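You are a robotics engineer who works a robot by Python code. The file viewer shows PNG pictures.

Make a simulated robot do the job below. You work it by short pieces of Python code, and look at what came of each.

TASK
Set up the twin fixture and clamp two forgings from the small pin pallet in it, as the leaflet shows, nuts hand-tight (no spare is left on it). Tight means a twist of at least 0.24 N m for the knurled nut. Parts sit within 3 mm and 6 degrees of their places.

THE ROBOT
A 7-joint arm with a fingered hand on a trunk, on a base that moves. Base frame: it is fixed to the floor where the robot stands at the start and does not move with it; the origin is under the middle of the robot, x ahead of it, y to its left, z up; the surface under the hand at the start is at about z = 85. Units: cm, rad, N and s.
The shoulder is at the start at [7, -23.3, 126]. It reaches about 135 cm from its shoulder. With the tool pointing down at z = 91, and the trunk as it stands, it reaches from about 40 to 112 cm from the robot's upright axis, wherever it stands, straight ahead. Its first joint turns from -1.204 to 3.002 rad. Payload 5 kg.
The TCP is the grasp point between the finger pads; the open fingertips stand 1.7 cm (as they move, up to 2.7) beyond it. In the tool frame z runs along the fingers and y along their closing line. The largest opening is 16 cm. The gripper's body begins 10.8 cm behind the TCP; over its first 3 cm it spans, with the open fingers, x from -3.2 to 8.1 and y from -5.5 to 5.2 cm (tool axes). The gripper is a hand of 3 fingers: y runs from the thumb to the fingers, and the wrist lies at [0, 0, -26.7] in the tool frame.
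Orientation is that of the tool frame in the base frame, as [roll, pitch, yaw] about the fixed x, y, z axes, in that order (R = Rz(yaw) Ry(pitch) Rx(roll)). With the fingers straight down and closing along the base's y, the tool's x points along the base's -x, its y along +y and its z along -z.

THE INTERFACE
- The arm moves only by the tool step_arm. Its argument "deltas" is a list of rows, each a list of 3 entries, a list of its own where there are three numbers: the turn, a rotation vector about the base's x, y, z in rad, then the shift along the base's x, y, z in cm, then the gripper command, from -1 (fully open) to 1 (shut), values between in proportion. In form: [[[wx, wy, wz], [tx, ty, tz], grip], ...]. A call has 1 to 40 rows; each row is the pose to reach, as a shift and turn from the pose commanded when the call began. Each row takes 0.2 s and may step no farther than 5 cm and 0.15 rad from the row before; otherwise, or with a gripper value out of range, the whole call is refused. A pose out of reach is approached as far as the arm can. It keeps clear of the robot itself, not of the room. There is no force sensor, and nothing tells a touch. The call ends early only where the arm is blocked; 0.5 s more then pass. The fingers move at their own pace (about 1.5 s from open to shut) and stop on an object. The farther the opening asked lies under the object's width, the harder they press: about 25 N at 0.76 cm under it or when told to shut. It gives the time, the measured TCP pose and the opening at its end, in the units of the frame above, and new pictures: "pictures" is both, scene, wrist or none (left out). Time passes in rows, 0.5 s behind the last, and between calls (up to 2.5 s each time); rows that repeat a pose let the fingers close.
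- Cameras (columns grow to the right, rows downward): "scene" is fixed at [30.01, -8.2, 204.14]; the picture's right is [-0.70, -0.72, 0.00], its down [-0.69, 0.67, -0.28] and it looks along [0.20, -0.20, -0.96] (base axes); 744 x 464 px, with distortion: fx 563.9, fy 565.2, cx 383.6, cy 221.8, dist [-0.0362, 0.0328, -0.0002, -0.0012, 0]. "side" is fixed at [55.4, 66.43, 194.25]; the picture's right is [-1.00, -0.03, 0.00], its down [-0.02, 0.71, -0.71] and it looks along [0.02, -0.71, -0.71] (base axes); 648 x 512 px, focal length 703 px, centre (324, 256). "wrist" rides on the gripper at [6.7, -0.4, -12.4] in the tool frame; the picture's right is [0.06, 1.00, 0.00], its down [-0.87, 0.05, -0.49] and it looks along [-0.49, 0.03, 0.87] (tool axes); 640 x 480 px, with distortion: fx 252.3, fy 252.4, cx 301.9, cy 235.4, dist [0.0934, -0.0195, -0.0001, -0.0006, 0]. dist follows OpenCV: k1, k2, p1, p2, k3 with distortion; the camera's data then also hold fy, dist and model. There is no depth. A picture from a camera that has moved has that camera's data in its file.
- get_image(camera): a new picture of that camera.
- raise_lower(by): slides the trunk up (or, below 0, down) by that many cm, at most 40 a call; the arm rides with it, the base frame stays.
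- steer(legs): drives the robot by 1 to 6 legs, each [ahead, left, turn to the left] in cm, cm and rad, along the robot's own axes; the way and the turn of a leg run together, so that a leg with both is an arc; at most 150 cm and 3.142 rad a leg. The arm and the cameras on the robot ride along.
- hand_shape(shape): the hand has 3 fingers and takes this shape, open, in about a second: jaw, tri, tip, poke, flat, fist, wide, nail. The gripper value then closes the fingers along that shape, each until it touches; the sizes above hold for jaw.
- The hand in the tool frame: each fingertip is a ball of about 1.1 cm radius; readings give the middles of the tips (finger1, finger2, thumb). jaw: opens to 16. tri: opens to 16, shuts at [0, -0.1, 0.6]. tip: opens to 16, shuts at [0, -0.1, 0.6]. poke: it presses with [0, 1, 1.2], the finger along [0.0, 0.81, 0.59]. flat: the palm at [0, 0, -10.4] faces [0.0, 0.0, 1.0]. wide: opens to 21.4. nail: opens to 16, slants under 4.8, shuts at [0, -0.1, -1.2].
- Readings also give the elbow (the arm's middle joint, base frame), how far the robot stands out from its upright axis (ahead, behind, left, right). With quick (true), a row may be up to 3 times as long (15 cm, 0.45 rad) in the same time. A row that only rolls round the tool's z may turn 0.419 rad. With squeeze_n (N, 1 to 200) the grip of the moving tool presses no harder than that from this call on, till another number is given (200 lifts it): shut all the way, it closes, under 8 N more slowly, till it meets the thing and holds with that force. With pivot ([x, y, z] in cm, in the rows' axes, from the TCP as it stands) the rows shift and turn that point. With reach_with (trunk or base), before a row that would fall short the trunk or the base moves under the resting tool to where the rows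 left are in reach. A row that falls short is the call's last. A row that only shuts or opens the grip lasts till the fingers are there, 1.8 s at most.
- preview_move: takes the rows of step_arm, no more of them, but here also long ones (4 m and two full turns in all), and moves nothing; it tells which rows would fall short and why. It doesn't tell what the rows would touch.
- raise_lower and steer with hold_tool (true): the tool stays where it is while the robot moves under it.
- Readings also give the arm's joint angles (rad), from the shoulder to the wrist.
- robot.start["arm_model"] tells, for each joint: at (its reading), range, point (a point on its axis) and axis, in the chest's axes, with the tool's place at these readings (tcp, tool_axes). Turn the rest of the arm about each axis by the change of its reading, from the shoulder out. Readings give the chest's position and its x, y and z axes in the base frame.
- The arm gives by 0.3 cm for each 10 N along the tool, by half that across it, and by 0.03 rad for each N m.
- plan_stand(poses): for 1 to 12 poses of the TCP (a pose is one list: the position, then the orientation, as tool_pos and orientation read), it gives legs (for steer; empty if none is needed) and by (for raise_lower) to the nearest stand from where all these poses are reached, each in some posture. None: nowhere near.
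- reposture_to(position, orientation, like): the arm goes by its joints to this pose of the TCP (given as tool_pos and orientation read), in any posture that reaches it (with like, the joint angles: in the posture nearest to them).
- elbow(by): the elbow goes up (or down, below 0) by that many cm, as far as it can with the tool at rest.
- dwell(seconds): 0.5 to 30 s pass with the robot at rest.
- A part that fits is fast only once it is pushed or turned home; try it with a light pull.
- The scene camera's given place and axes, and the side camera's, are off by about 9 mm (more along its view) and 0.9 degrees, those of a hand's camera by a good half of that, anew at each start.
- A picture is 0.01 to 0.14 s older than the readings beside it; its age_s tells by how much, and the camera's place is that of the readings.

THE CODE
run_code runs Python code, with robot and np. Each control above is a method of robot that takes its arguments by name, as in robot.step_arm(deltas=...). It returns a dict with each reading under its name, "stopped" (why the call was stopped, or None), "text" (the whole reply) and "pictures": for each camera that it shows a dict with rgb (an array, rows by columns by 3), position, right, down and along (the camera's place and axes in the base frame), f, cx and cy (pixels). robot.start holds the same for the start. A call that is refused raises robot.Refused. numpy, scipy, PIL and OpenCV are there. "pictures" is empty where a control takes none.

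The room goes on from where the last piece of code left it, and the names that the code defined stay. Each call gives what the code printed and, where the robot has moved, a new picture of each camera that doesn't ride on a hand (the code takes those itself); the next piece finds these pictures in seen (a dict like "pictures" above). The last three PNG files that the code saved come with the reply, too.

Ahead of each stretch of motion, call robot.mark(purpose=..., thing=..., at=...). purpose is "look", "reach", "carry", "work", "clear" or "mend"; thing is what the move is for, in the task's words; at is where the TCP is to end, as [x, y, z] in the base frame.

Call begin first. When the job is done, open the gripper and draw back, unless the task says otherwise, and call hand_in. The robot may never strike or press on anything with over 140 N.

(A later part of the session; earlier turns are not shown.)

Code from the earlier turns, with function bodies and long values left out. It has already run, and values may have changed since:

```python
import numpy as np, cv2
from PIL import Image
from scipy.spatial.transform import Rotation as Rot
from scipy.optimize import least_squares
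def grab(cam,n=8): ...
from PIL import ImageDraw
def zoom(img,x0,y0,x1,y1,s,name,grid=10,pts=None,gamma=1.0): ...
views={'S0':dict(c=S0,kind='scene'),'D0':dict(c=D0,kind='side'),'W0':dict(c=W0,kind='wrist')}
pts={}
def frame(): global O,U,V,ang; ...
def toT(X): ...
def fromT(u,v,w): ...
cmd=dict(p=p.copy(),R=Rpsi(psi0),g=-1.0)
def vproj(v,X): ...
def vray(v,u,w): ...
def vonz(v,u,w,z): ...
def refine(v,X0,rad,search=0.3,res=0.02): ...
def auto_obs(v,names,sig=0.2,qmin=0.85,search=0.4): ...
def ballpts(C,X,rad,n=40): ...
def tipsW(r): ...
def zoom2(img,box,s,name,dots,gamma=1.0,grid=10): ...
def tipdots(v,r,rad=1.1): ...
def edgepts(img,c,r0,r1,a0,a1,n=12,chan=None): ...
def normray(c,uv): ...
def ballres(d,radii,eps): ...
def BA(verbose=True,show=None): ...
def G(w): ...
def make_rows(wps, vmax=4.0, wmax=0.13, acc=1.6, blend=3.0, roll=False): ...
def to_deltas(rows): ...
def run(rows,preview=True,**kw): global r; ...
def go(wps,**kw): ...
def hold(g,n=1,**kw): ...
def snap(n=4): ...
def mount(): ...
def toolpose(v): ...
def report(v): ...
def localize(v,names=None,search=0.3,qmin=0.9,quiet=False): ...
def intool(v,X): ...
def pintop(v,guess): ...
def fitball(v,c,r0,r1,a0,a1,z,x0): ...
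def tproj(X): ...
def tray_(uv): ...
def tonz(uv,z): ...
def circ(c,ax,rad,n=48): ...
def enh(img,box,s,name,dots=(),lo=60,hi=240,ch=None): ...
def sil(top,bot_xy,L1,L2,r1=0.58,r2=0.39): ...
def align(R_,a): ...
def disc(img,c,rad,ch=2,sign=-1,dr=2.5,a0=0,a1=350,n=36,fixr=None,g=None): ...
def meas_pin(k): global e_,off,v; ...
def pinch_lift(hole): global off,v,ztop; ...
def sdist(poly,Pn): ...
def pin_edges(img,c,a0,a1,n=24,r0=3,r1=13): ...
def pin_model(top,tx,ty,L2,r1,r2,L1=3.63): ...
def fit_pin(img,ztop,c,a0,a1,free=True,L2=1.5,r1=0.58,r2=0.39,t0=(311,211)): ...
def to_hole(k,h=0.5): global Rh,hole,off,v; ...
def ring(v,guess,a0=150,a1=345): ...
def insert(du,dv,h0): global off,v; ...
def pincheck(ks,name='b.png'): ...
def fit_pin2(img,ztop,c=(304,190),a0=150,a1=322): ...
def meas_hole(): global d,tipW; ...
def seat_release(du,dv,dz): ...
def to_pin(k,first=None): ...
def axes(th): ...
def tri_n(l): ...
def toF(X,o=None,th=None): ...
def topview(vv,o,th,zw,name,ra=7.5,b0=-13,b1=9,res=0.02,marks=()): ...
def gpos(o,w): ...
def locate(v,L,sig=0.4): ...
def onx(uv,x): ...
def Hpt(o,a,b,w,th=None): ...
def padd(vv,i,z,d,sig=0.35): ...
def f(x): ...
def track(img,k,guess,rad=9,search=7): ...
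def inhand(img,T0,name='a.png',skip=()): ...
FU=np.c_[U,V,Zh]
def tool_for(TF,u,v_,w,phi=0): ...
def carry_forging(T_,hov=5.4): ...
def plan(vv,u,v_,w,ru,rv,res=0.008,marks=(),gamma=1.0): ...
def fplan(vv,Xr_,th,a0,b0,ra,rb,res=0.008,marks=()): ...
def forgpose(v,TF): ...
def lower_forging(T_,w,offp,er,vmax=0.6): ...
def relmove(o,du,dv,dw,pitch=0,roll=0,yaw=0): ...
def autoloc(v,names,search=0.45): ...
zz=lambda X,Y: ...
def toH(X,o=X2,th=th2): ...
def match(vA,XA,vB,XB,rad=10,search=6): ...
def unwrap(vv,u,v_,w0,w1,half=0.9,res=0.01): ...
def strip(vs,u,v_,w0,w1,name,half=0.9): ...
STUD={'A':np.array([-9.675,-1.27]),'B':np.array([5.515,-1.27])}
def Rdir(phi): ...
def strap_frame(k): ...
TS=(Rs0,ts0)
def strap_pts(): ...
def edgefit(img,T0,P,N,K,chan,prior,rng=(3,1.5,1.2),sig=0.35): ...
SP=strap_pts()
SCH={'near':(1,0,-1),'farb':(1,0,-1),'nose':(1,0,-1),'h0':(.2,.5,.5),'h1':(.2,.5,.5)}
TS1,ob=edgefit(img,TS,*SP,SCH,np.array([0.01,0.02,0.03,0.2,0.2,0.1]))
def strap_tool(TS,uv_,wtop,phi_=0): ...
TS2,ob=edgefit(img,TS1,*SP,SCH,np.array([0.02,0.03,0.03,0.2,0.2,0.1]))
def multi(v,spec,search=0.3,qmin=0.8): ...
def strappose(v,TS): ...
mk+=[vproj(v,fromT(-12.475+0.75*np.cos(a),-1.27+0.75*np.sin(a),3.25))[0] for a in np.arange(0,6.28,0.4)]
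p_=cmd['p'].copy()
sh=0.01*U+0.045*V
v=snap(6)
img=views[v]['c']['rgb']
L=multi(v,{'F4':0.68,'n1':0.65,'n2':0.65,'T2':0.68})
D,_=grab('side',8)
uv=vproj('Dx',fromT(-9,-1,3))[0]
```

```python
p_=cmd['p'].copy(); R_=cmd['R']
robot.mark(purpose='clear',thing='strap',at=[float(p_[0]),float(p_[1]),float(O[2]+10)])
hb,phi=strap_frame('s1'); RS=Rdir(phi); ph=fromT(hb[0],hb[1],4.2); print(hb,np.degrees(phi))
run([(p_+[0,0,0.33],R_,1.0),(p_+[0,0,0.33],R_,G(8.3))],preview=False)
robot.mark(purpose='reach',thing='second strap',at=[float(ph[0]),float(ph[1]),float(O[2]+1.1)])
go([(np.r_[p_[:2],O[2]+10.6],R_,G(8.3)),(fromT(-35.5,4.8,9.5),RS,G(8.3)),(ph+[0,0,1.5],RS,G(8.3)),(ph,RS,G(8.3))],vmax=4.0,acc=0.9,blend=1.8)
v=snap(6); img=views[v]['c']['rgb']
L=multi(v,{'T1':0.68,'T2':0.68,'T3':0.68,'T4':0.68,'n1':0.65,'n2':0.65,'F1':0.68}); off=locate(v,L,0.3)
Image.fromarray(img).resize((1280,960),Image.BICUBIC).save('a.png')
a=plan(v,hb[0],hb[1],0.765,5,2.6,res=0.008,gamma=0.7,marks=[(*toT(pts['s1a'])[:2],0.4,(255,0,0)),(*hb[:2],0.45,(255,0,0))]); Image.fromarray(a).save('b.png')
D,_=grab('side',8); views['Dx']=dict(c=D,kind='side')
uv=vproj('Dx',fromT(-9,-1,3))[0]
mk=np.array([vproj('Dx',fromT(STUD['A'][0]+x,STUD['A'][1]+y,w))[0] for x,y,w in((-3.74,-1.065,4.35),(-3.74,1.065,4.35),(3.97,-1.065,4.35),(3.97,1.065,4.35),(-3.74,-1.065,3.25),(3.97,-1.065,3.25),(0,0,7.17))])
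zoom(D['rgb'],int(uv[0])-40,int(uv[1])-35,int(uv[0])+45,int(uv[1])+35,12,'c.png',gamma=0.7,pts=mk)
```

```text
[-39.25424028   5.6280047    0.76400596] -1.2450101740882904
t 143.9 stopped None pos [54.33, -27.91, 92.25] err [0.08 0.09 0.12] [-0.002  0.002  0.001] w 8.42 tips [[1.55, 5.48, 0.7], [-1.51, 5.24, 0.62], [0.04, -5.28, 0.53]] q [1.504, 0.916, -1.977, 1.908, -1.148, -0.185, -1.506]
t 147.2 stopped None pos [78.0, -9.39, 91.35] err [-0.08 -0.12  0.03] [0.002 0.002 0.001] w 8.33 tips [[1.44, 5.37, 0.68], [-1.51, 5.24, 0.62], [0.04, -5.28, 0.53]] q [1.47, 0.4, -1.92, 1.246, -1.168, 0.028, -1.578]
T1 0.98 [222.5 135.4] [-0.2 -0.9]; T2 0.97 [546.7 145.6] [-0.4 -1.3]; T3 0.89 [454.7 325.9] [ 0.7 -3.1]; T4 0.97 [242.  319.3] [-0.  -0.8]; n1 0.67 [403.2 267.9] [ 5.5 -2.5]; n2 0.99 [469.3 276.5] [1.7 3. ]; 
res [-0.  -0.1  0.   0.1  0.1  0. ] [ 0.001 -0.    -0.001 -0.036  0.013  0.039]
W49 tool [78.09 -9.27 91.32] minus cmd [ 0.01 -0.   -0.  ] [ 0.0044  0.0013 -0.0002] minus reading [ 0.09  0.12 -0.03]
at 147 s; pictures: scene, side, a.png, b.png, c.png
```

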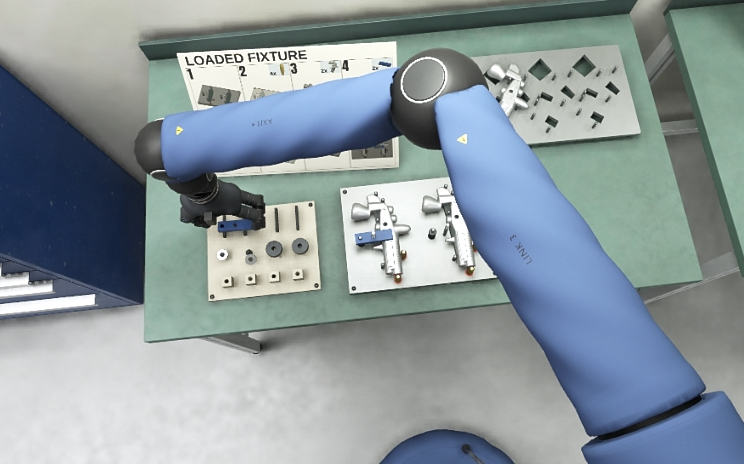

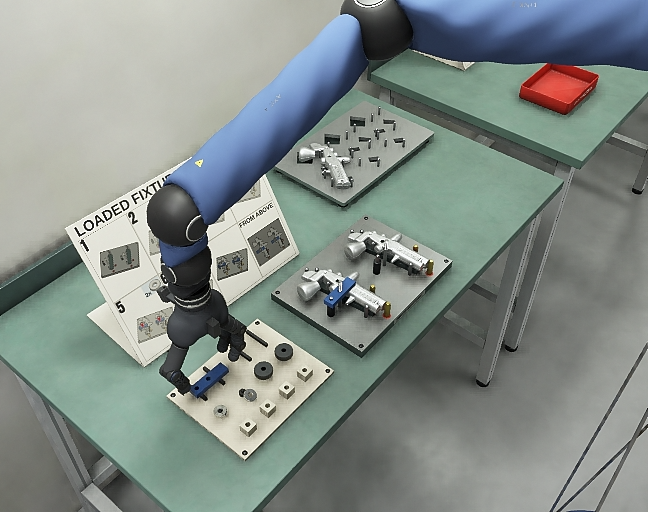

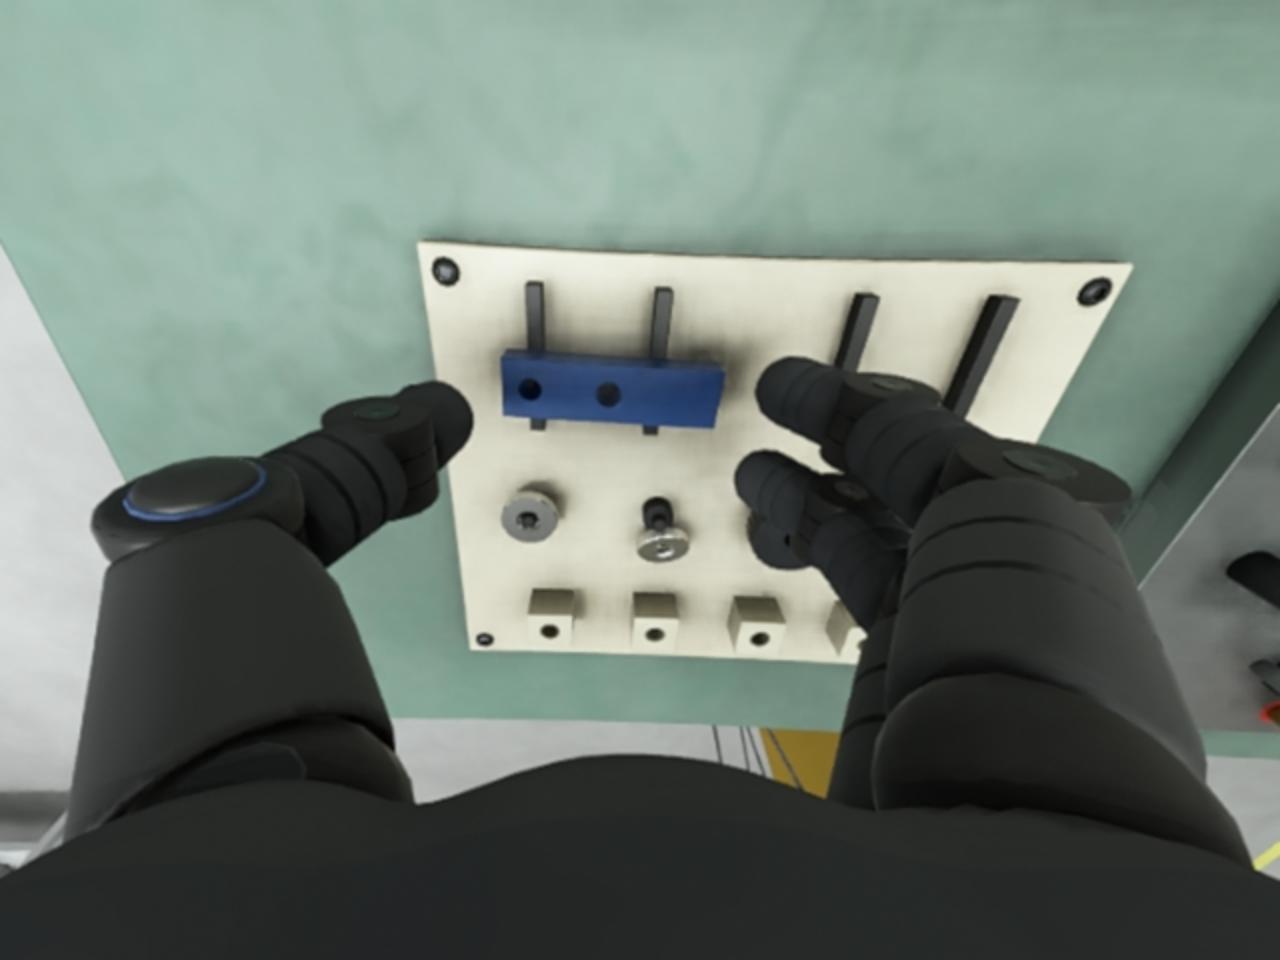

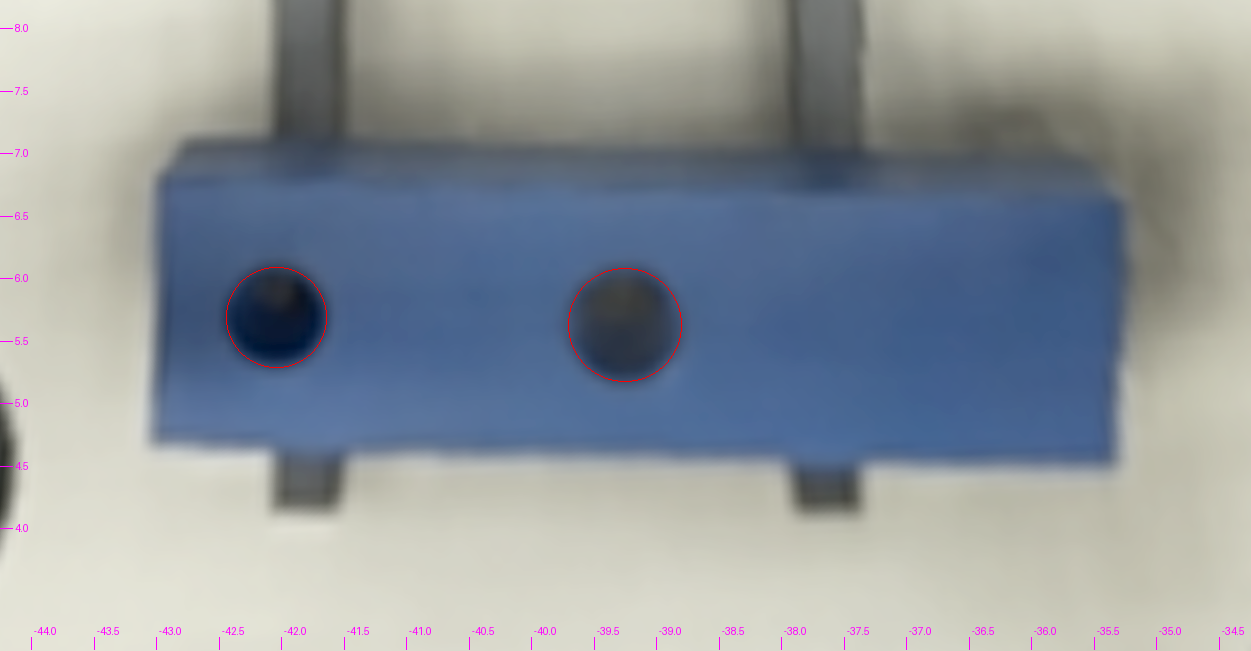

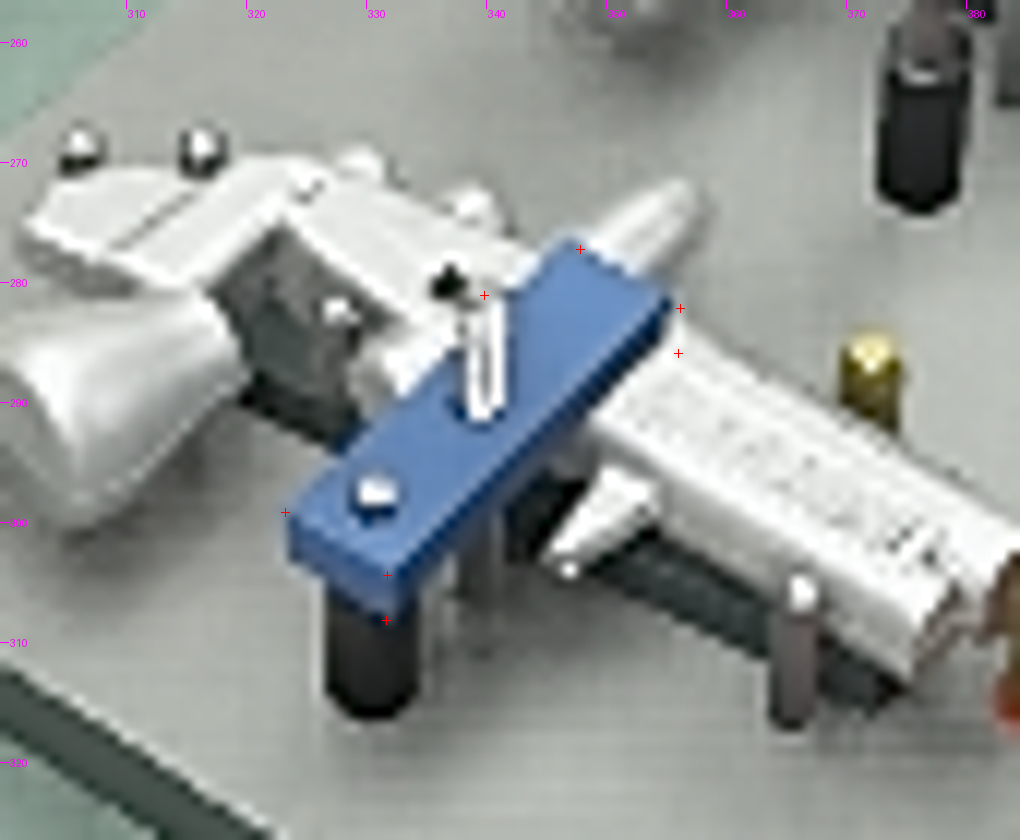

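```python
pg=fromT(hb[0],hb[1]+0.02,0.97)-np.array([0.02,0.0,0.04])
robot.mark(purpose='reach',thing='second strap',at=[float(a) for a in pg])
rows=make_rows([(pg,RS,G(8.3))],vmax=1.0,acc=0.4,blend=0.5)
rows+=[(pg,RS,G(7.6)),(pg,RS,1.0),(pg,RS,1.0)]
run(rows,squeeze_n=200)
v=snap(6); img=views[v]['c']['rgb']
L=multi(v,{'T1':0.68,'T2':0.68,'T4':0.68}); off=locate(v,L,0.3)
a=plan(v,hb[0],hb[1],0.765,5,2.6,res=0.008,gamma=0.7,marks=[(*toT(pts['s1a'])[:2],0.4,(255,0,0)),(*hb[:2],0.45,(255,0,0))]); Image.fromarray(a).save('b.png')
p_,R_=toolpose(v)
TSb=(R_.T@Rot.from_rotvec([0,0,phi]).as_matrix()@FU, R_.T@(fromT(hb[0],hb[1],0.765)-p_)); print(TSb[1])
TSb1,ob=edgefit(img,TSb,*SP,SCH,np.array([0.01,0.02,0.03,0.2,0.2,0.1]))
```

```text
t 149.8 stopped None pos [78.12, -9.33, 87.97] err [ 0.05 -0.04 -0.08] [0.004 0.001 0.001] w 7.06 tips [[1.53, 4.74, 0.59], [-1.55, 4.7, 0.66], [0.01, -4.55, 0.38]] q [1.433, 0.386, -1.93, 1.21, -1.134, 0.016, -1.595]
T1 0.98 [207.3 144.4] [ 0.  -0.7]; T2 0.95 [595.9 156.2] [ 0.5 -0.5]; T4 0.9 [234.3 347.5] [-0.4 -0.2]; 
res [-0.1 -0.  -0.   0.1  0.2 -0. ] [-0.    -0.     0.001 -0.029  0.03  -0.005]
W50 tool [78.08 -9.28 88.06] minus cmd [0.01 0.   0.01] [ 0.0052 -0.0009 -0.0012] minus reading [-0.04  0.05  0.09]
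[-0.00829712 -0.00185568  0.17123381]
{np.str_('h1'): (12, -0.08, 0.43), np.str_('nose'): (5, 0.19, 0.18), np.str_('farb'): (22, -0.22, 0.19), np.str_('h0'): (12, 0.32, 0.57), np.str_('near'): (22, -0.21, 0.25)}
t [0.013 0.057 0.12 ] drot deg [ 0.43  2.05 -0.09] sd [0.01  0.021 0.005 0.021 0.009 0.029]
at 150 s; pictures: scene, side, b.png
```

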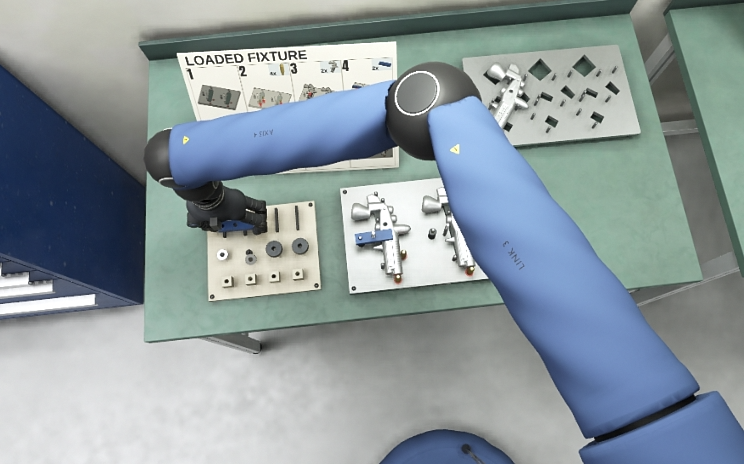

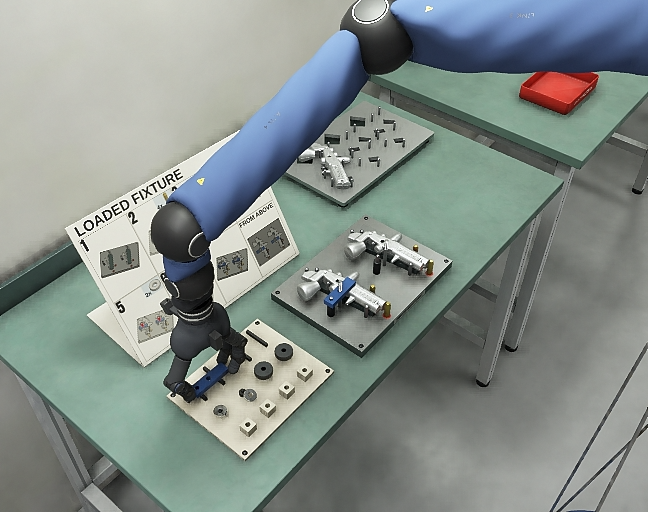

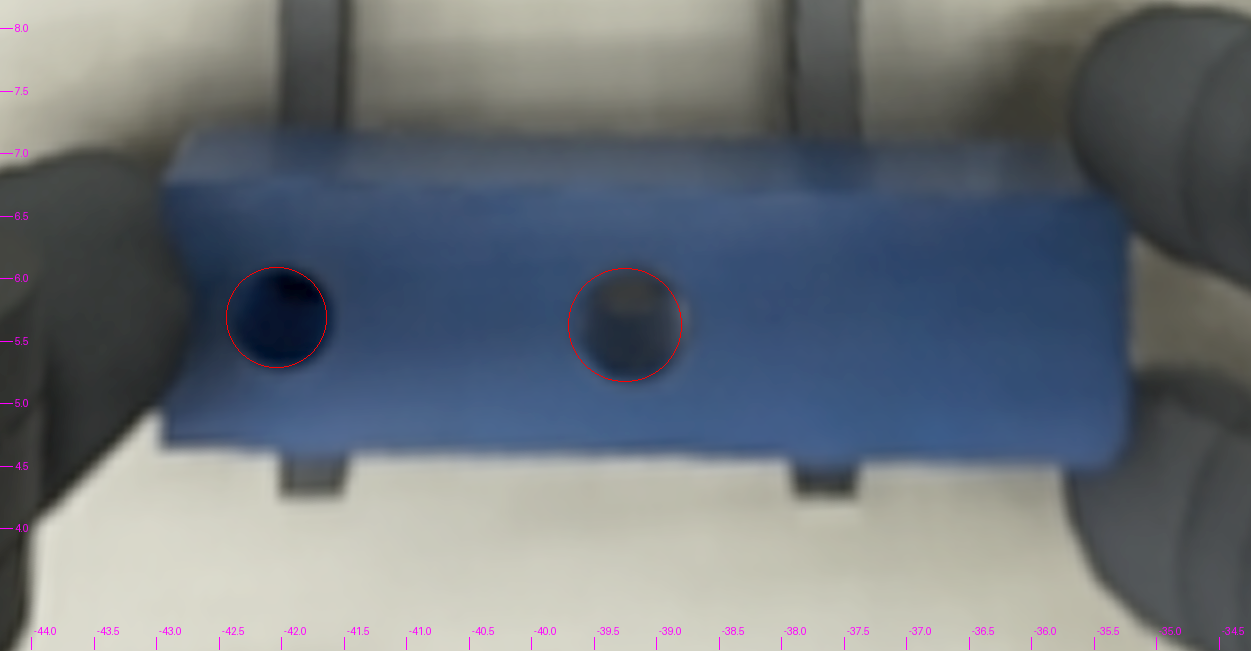

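```python
TSb=(TSb[0],np.array([0.0,0.052,0.17]))
ph,Rt=strap_tool(TSb,STUD['B'],8.85); ph=ph-np.array([0.0,-0.02,0.02]); Rt=Rot.from_rotvec([-0.003,-0.002,0]).as_matrix()@Rt
p_=cmd['p'].copy()
robot.mark(purpose='carry',thing='second strap',at=[float(a) for a in ph-[0,0,4.0]])
go([(p_+[0,0,1.5],RS,1.0),(np.r_[(p_+0.2*(ph-p_))[:2],O[2]+10.4],RS,1.0),(np.r_[ph[:2],O[2]+10.4],Rt,1.0),(ph,Rt,1.0)],vmax=4.0,acc=0.7,blend=2.5)
v=snap(6); img=views[v]['c']['rgb']
pts['oA']=vonz('W46',*np.array([343.1,150.5]),O[2]+3.2)
L=multi(v,{'F1':0.68,'F2':0.68,'F3':0.68,'F4':0.68,'SA':0.36,'PA2':0.4,'PB2':0.4})
TSb2,ob=edgefit(img,TSb1,*SP,SCH,np.array([0.02,0.03,0.03,0.2,0.2,0.1]))
Image.fromarray(img).resize((1280,960),Image.BICUBIC).save('b.png')
```

```text
t 154.0 stopped None pos [44.84, -39.96, 96.16] err [ 0.01 -0.02  0.03] [-0.001  0.005 -0.003] w 7.01 tips [[1.53, 4.74, 0.59], [-1.55, 4.7, 0.66], [0.01, -4.6, 0.45]] q [1.508, 1.218, -1.953, 2.059, -1.187, -0.227, -1.663]
F3 0.25 [384.9 264.2] [ 0.8 -0.9]; F4 0.39 [100.6 252.9] [2.5 0.5]; SA 0.94 [ 51.  191.2] [-3.8 -0.1]; PA2 0.98 [179.1 269. ] [ 0.7 -2.8]; PB2 0.88 [335.4 281.9] [-5.4  3.5]; 
{np.str_('h1'): (12, -0.08, 0.23), np.str_('nose'): (5, 0.09, 0.24), np.str_('farb'): (22, -0.12, 0.26), np.str_('h0'): (12, -0.06, 0.19), np.str_('near'): (22, -0.09, 0.19)}
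t [0.025 0.085 0.154] drot deg [0.24 0.09 0.14] sd [0.01  0.017 0.005 0.017 0.008 0.026]
at 154 s; pictures: scene, side, b.png
```

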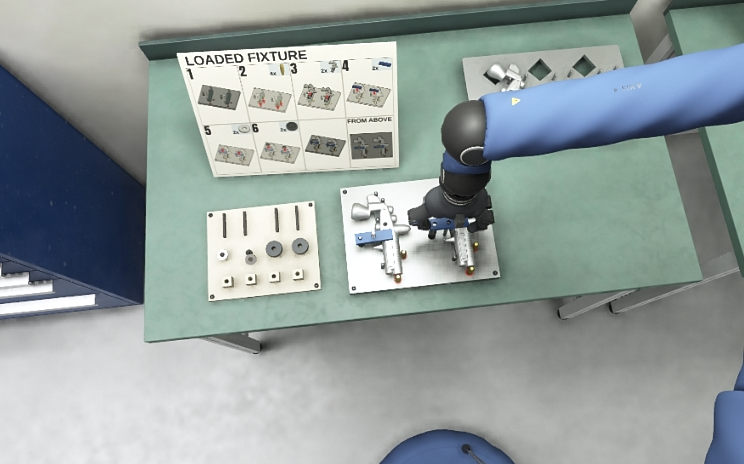

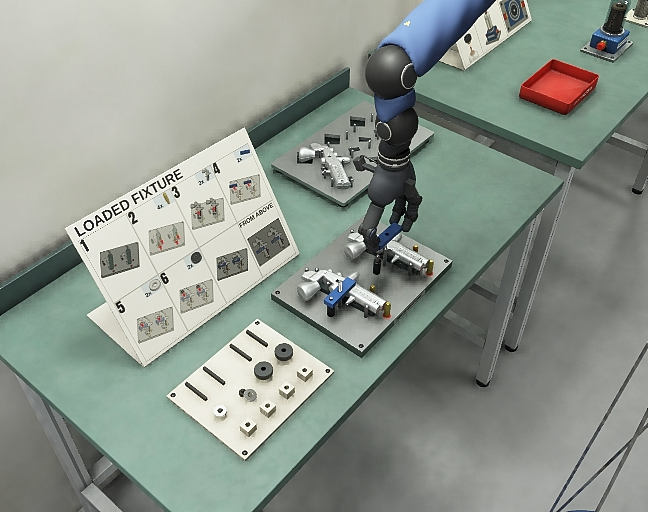

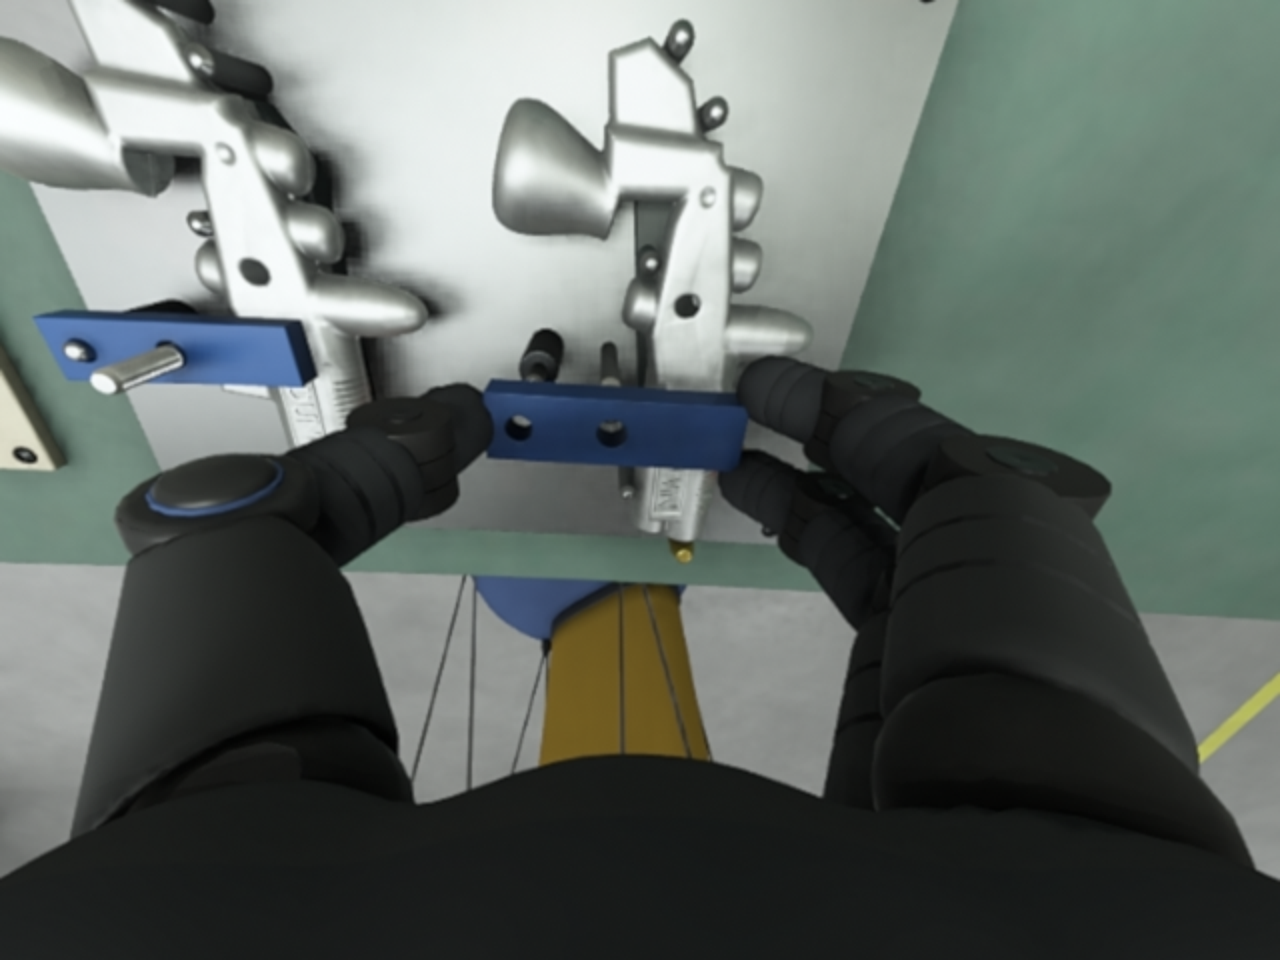

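```python
dB=15.19*U
featS={'g1':(pts['gA1']-[0,0,1.4],11),'g2':(pts['gA2']-[0,0,1.2],9),'studbase':(fromT(*STUD['A'],0.5),7),'heel':(fromT(-12.475,-1.27,1.0),11),'P2':(pts['PA2'],6),'g4':(pts['gA4'],4)}
views[v]['e']=np.zeros(6); L=[]
for k,(X,rad) in featS.items():
    uv,q,ua=match('W46',X,v,X+dB,rad=rad); print(k,uv.round(1),round(float(q),2),ua.round(1),(uv-vproj(v,X+dB)[0]).round(1)); 
    if q>0.8: L.append((X+dB,uv))
X,q=refine(v,pts['T3'],0.62,0.4); print(q,vproj(v,X)[0]); L.append((pts['T3'],vproj(v,X)[0]))
off=locate(v,L,0.3)
TSb=(TSb[0],TSb[1]+(TSb2[1]-TSb1[1])*0.7)
o,Rw=strappose(v,TSb)
print('stud A top',toT(vonz(v,52,191.5,O[2]+7.17)))
```

```text
g1 [337.8  23.2] 0.99 [337.5  18.8] [ 1. -2.]
g2 [354.   58.3] 0.98 [354.1  54.8] [ 1.  -1.8]
studbase [304.5 175.9] 0.98 [303.7 174.8] [ 0.8 -1. ]
heel [272.1 175.9] 0.99 [271.1 174.5] [ 0.5 -0.8]
P2 [341.9 277.8] 0.95 [341.2 277.7] [ 1.  -0.8]
g4 [313.5 247.2] 0.97 [313.1 246.6] [ 0.5 -0.5]
0.9250969057214428 [ 12.12071646 227.21662594]
res [ 0.1 -0.   0.1  0.  -0.2  0.1 -0.  -0.2 -0.4  0.2  0.1 -0.1  0.2  0.2] [ 0.001 -0.001 -0.    -0.012  0.109 -0.038]
W51 tool [ 44.88 -39.94  96.22] minus cmd [ 0.06 -0.    0.1 ] [-0.0013  0.0061 -0.0039] minus reading [0.04 0.02 0.06]
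hole top [ 5.485 -1.23   8.905] bottom [ 5.491 -1.23   7.805] heel bottom [ 2.691 -1.22   7.788] rot [-0.03 -0.34 -0.22]
stud A top [-9.83782957 -1.36932412  7.17      ]
at 154 s; pictures: none, as the robot has not moved
```

```python
p_=cmd['p'].copy(); sh=-0.01*U-0.02*V; R_=Rot.from_rotvec([0,0,0.003]).as_matrix()@cmd['R']
robot.mark(purpose='carry',thing='second strap',at=[float(a) for a in p_+sh-[0,0,4.05]])
run([(p_+sh*s-[0,0,h],R_,1.0) for s,h in ((0.8,0.15),(1,0.35),(1,0.55),(1,0.75),(1,0.98),(1,1.2))])
v=snap(4); img=views[v]['c']['rgb']
TSb3,ob=edgefit(img,TSb1,*SP,SCH,np.array([0.02,0.03,0.03,0.2,0.2,0.1]))
views[v]['e']=np.zeros(6); L=[]
for k,(X,rad) in featS.items():
    uv,q,ua=match('W47',X,v,X+dB,rad=rad)
    if q>0.8: L.append((X+dB,uv))
X,q=refine(v,pts['T3'],0.62,0.4) if vproj(v,pts['T3'])[0][0]>8 else (None,0)
if q>0.8: L.append((pts['T3'],vproj(v,X)[0]))
off=locate(v,L,0.3); o,Rw=strappose(v,TSb)
zoom2(img,(230,155,380,245),8,'a.png',np.array([vproj(v,pts['SB'])[0]]))
if off[2]<0.2 and abs(TSb3[1][2]-TSb2[1][2])<0.1:
    p_=cmd['p'].copy(); sh=np.clip(-1.27-toT(o)[1],-0.05,0.05)*V; H=toT(o)[2]-4.85; print('H',H)
    run([(p_+sh*s-[0,0,h*H/3.15],cmd['R'],1.0) for s,h in ((0.5,0.2),(1,0.55),(1,1.0),(1,1.45),(1,1.85),(1,2.2),(1,2.55),(1,2.85),(1,3.05),(1,3.15))])
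    v=snap(4); img=views[v]['c']['rgb']
    zoom2(img,(200,135,420,275),6,'b.png',np.array([vproj(v,pts['SB'])[0]]))
```

```text
t 155.4 stopped None pos [44.79, -39.96, 94.95] err [-0.03 -0.04  0.02] [-0.001  0.005  0.003] w 7.01 tips [[1.53, 4.74, 0.59], [-1.55, 4.7, 0.66], [0.01, -4.6, 0.45]] q [1.489, 1.211, -1.957, 2.046, -1.168, -0.236, -1.681]
{np.str_('h1'): (12, -0.07, 0.26), np.str_('nose'): (5, 0.12, 0.28), np.str_('farb'): (22, -0.18, 0.27), np.str_('h0'): (12, -0.1, 0.32), np.str_('near'): (22, -0.18, 0.21)}
t [0.043 0.095 0.131] drot deg [0.93 0.08 0.41] sd [0.011 0.018 0.006 0.018 0.008 0.029]
res [ 0.  -0.  -0.  -0.  -0.3  0.3  0.2  0.  -0.4 -0.   0.4 -0.1] [ 0.001  0.001  0.    -0.021  0.099  0.014]
W52 tool [ 44.89 -39.88  95.  ] minus cmd [0.07 0.04 0.08] [-0.0003  0.0066  0.0008] minus reading [0.1  0.08 0.05]
hole top [ 5.431 -1.265  7.683] bottom [ 5.437 -1.267  6.583] heel bottom [ 2.637 -1.277  6.568] rot [-0.09 -0.31  0.22]
H 2.8332077305249417
t 157.4 stopped None pos [44.76, -40.09, 92.17] err [-0.05 -0.17  0.08] [-0.001  0.005  0.003] w 7.01 tips [[1.53, 4.74, 0.59], [-1.55, 4.7, 0.66], [0.01, -4.6, 0.45]] q [1.443, 1.194, -1.963, 2.014, -1.122, -0.26, -1.703]
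at 157 s; pictures: scene, side, a.png, b.png
```

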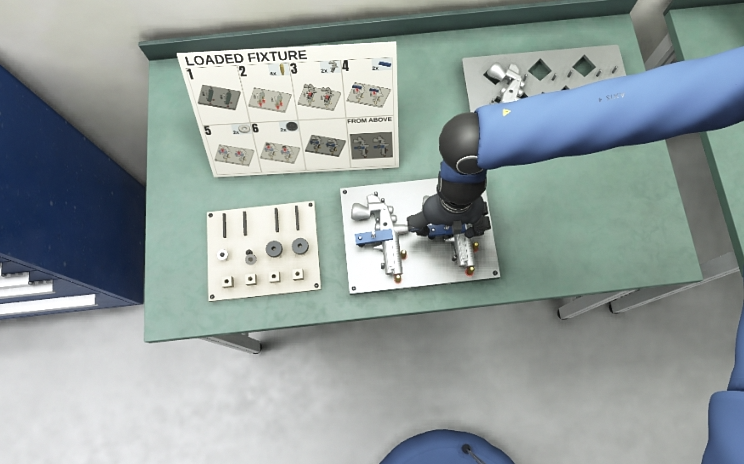

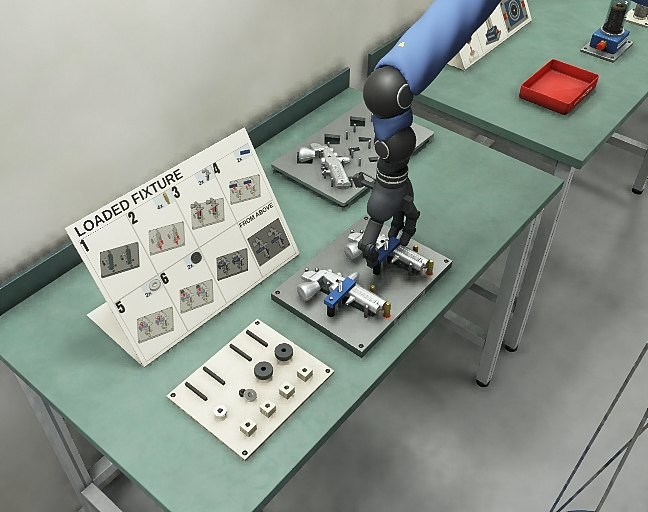

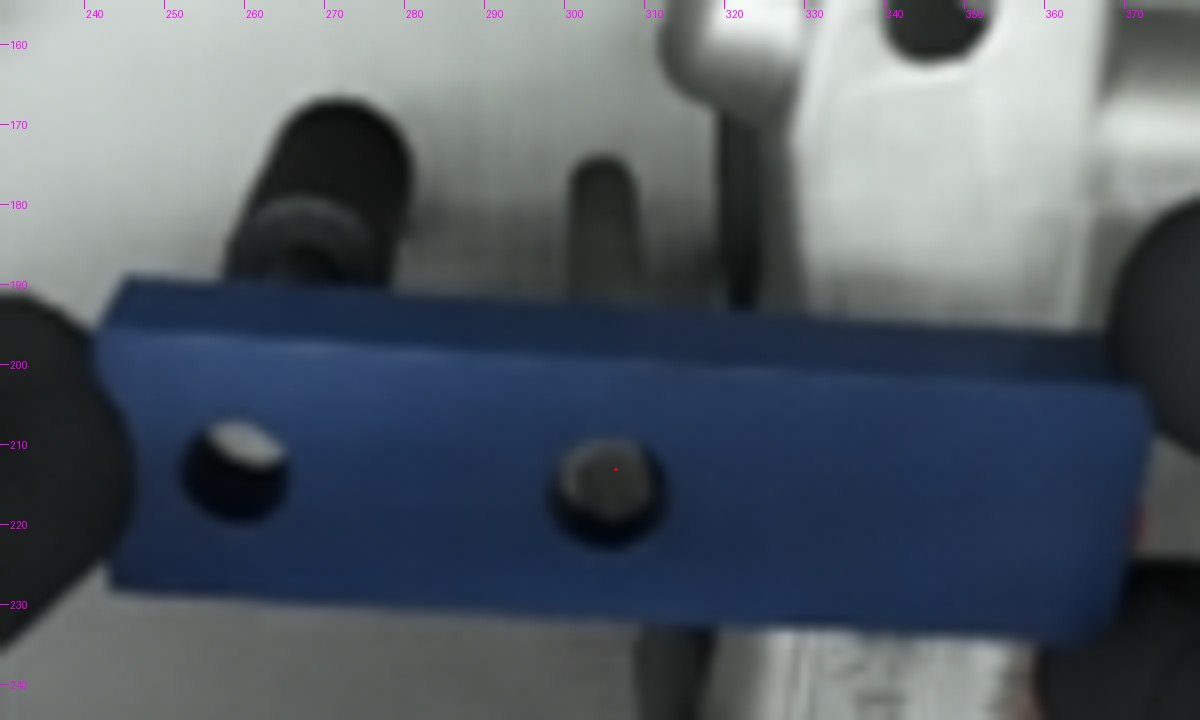

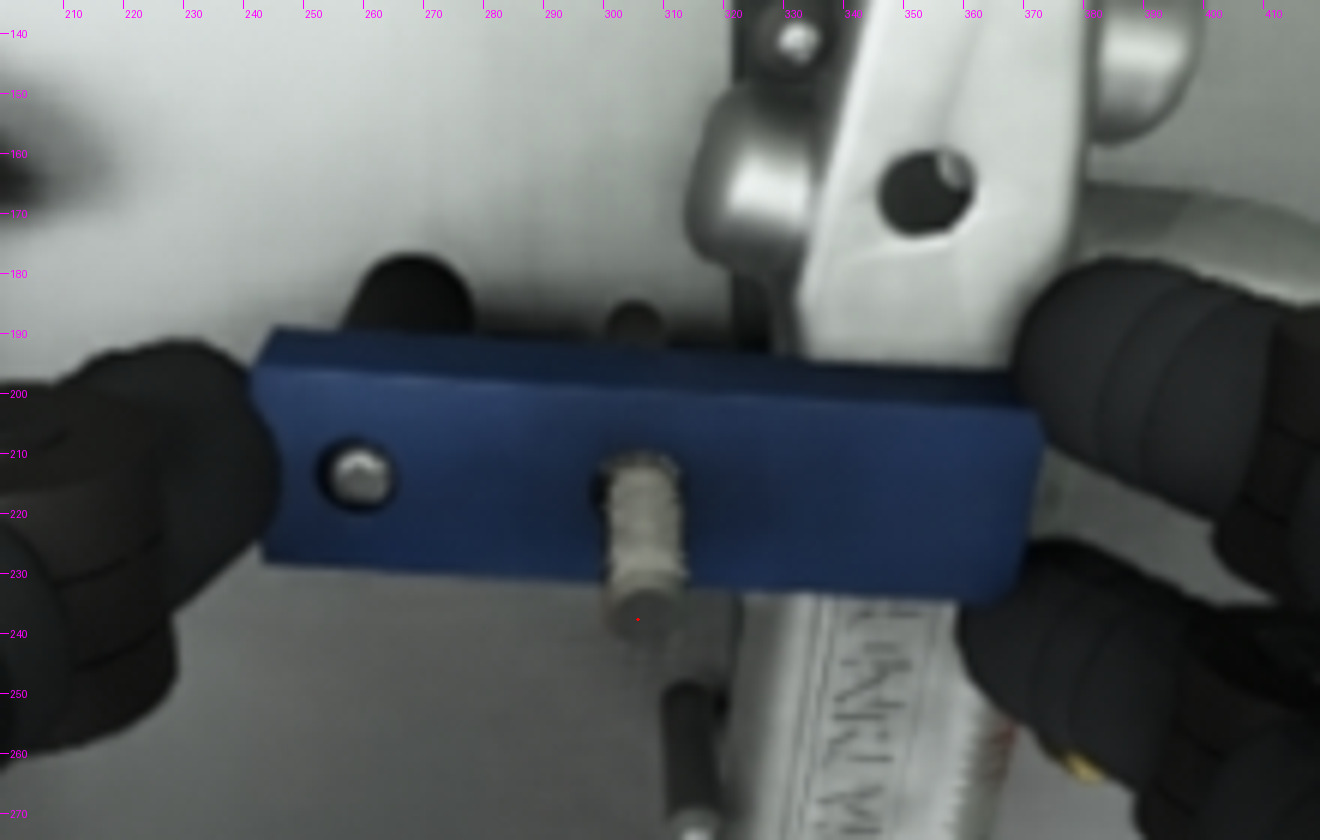

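```python
def crop(vv,X,half,s,gamma=0.8,marks=None):
    uv=vproj(vv,X)[0]; a=np.arange(-half*s,half*s,dtype=np.float32)/s; X_,Y_=np.meshgrid(a+np.float32(uv[0]),a+np.float32(uv[1]))
    im=cv2.remap(views[vv]['c']['rgb'],X_,Y_,cv2.INTER_CUBIC); im=Image.fromarray((255*(im/255.)**gamma).astype(np.uint8)); d_=ImageDraw.Draw(im); d_.text((3,3),vv,fill=(255,0,255))
    if marks is not None:
        for m in vproj(vv,np.array(marks)):
            x,y=(m-uv+half)*s; d_.ellipse([x-1,y-1,x+1,y+1],fill=(255,0,0))
    return np.array(im)
def grid(ims,k,name):
    ims=list(ims)
    while len(ims)%k: ims.append(np.zeros_like(ims[0]))
    Image.fromarray(np.vstack([np.hstack(ims[i:i+k]) for i in range(0,len(ims),k)])).save(name)
grid([crop(k,pts['w1'],28,7) for k in ['W49','W50','W22','W23','W18','W3']],3,'a.png')
grid([crop(k,pts['w2']+0.5*V,32,6) for k in ['W49','W50','W44','W45','W18','W19','W22','W23','W14']],3,'b.png')
```

```text
at 157 s; pictures: a.png, b.png
```

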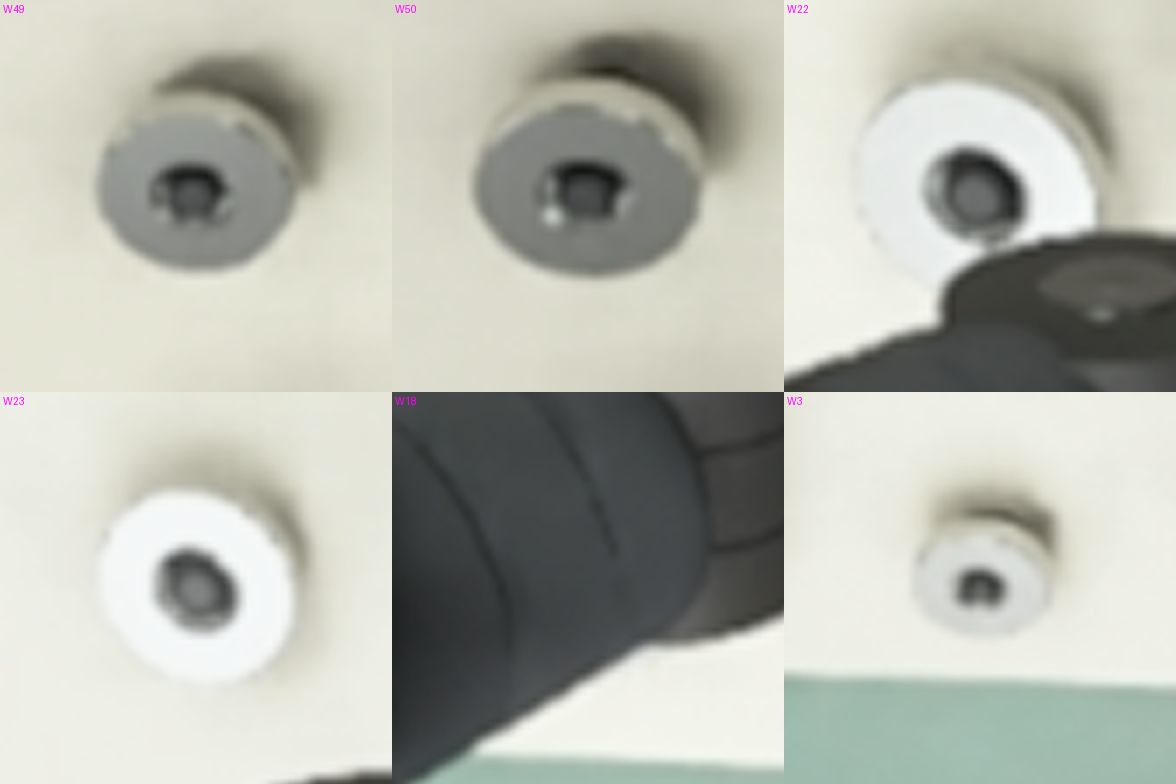

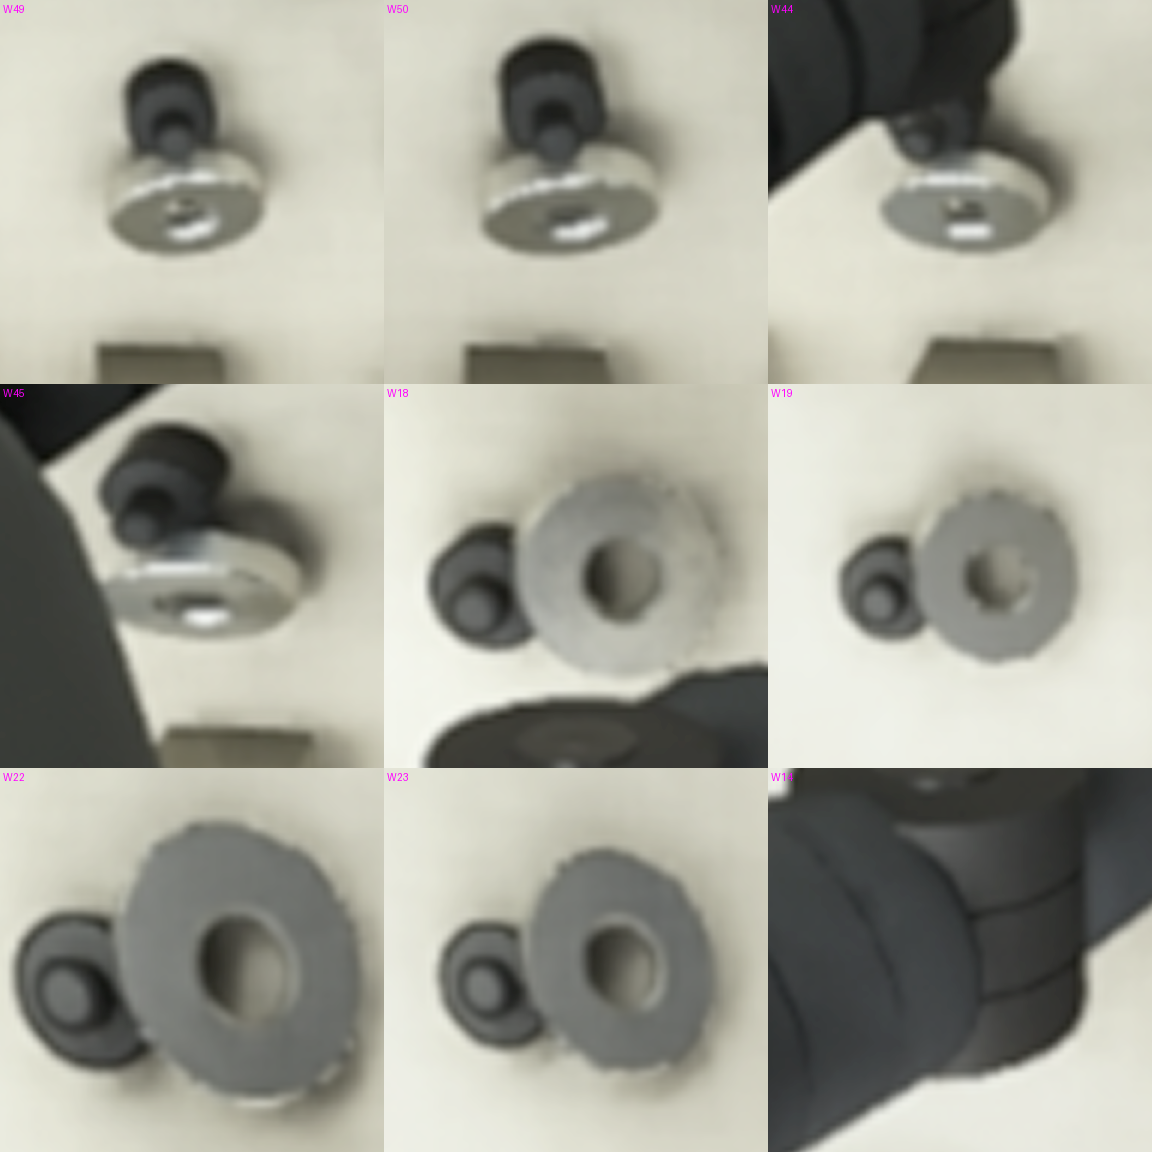

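```python
def ring(c,n,rad,k=24,dz=0):
    n=n/np.linalg.norm(n); e1=np.cross(V,n); e1/=np.linalg.norm(e1); e2=np.cross(n,e1); a=np.arange(k)*2*np.pi/k
    return c+dz*n+rad*(np.cos(a)[:,None]*e1+np.sin(a)[:,None]*e2)
def edges_on(vv,P,Pout,rg):
    uv=vproj(vv,P); tt=np.roll(uv,-1,0)-np.roll(uv,1,0); tt/=np.linalg.norm(tt,axis=1)[:,None]; nn=np.c_[tt[:,1],-tt[:,0]]; nn*=np.sign(((vproj(vv,Pout)-uv)*nn).sum(1))[:,None]
    s=np.arange(-rg-0.5,rg+0.51,0.1); Q=(uv[:,None]+s[None,:,None]*nn[:,None]).astype(np.float32)
    pr=cv2.remap(cv2.GaussianBlur(views[vv]['c']['rgb'].astype(np.float32),(0,0),0.5),Q[...,0],Q[...,1],cv2.INTER_CUBIC)
    gr=np.linalg.norm(pr[:,10:]-pr[:,:-10],axis=2); sm=(s[10:]+s[:-10])/2; j=gr.argmax(1); ok=(j>0)&(j<len(sm)-1)&(gr.max(1)>8)
    return uv+sm[j][:,None]*nn,nn,ok
def fitdisc(vs,c,tilt,rad,fixrad=False,fixtilt=False,rgs=(3,2,1.2,1.0)):
    x=np.r_[toT(c),tilt,rad]
    nrm=lambda x:(x[3]*U+x[4]*V+np.array([0,0,1.]))
    for rg in rgs:
        E={vv:edges_on(vv,ring(fromT(*x[:3]),nrm(x),x[5],36),ring(fromT(*x[:3]),nrm(x),x[5]+0.1,36),rg) for vv in vs}
        def f(y):
            P=ring(fromT(*y[:3]),nrm(y),y[5],36)
            return np.concatenate([((vproj(vv,P)-E[vv][0])*E[vv][1]).sum(1)[E[vv][2]]/0.3 for vv in vs]+[[(y[5]-rad)/(0.001 if fixrad else 1)],(y[3:5]-tilt)/(0.001 if fixtilt else 1)])
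        so=least_squares(f,x,loss='cauchy'); x=so.x
    print('disc',x.round(3),'tilt deg',np.degrees(np.arctan(np.hypot(*x[3:5]))).round(1),'sd',np.sqrt(np.diag(np.linalg.inv(so.jac.T@so.jac))).round(3))
    n=nrm(x); return fromT(*x[:3]),n/np.linalg.norm(n),x[5]
c1,n1_,r1=fitdisc(['W49','W50','W23','W22','W3'],pts['w1'],[0,0],1.12,fixtilt=True)
c2,n2_,r2=fitdisc(['W49','W50','W44','W19','W22','W23'],pts['w2'],[0.1,-0.5],r1)
grid([crop(k,c1,28,7,marks=np.vstack([ring(c1,n1_,r1),ring(c1,n1_,r1,dz=-0.5),ring(c1,n1_,0.45,12)])) for k in ['W49','W50','W22','W23','W3']],3,'a.png')
grid([crop(k,c2+0.5*V,32,6,marks=np.vstack([ring(c2,n2_,r2),ring(c2,n2_,r2,dz=-0.5),ring(c2,n2_,0.45,12)])) for k in ['W49','W50','W44','W45','W18','W19','W22','W23']],3,'b.png')
```

```text
disc [-42.373  -0.486   0.054   0.      0.      1.166] tilt deg 0.0 sd [0.005 0.006 0.009 0.001 0.001 0.004]
disc [-36.388  -2.122  -0.309   0.1    -0.44    1.167] tilt deg 24.3 sd [0.004 0.006 0.008 0.007 0.007 0.004]
at 157 s; pictures: a.png, b.png
```

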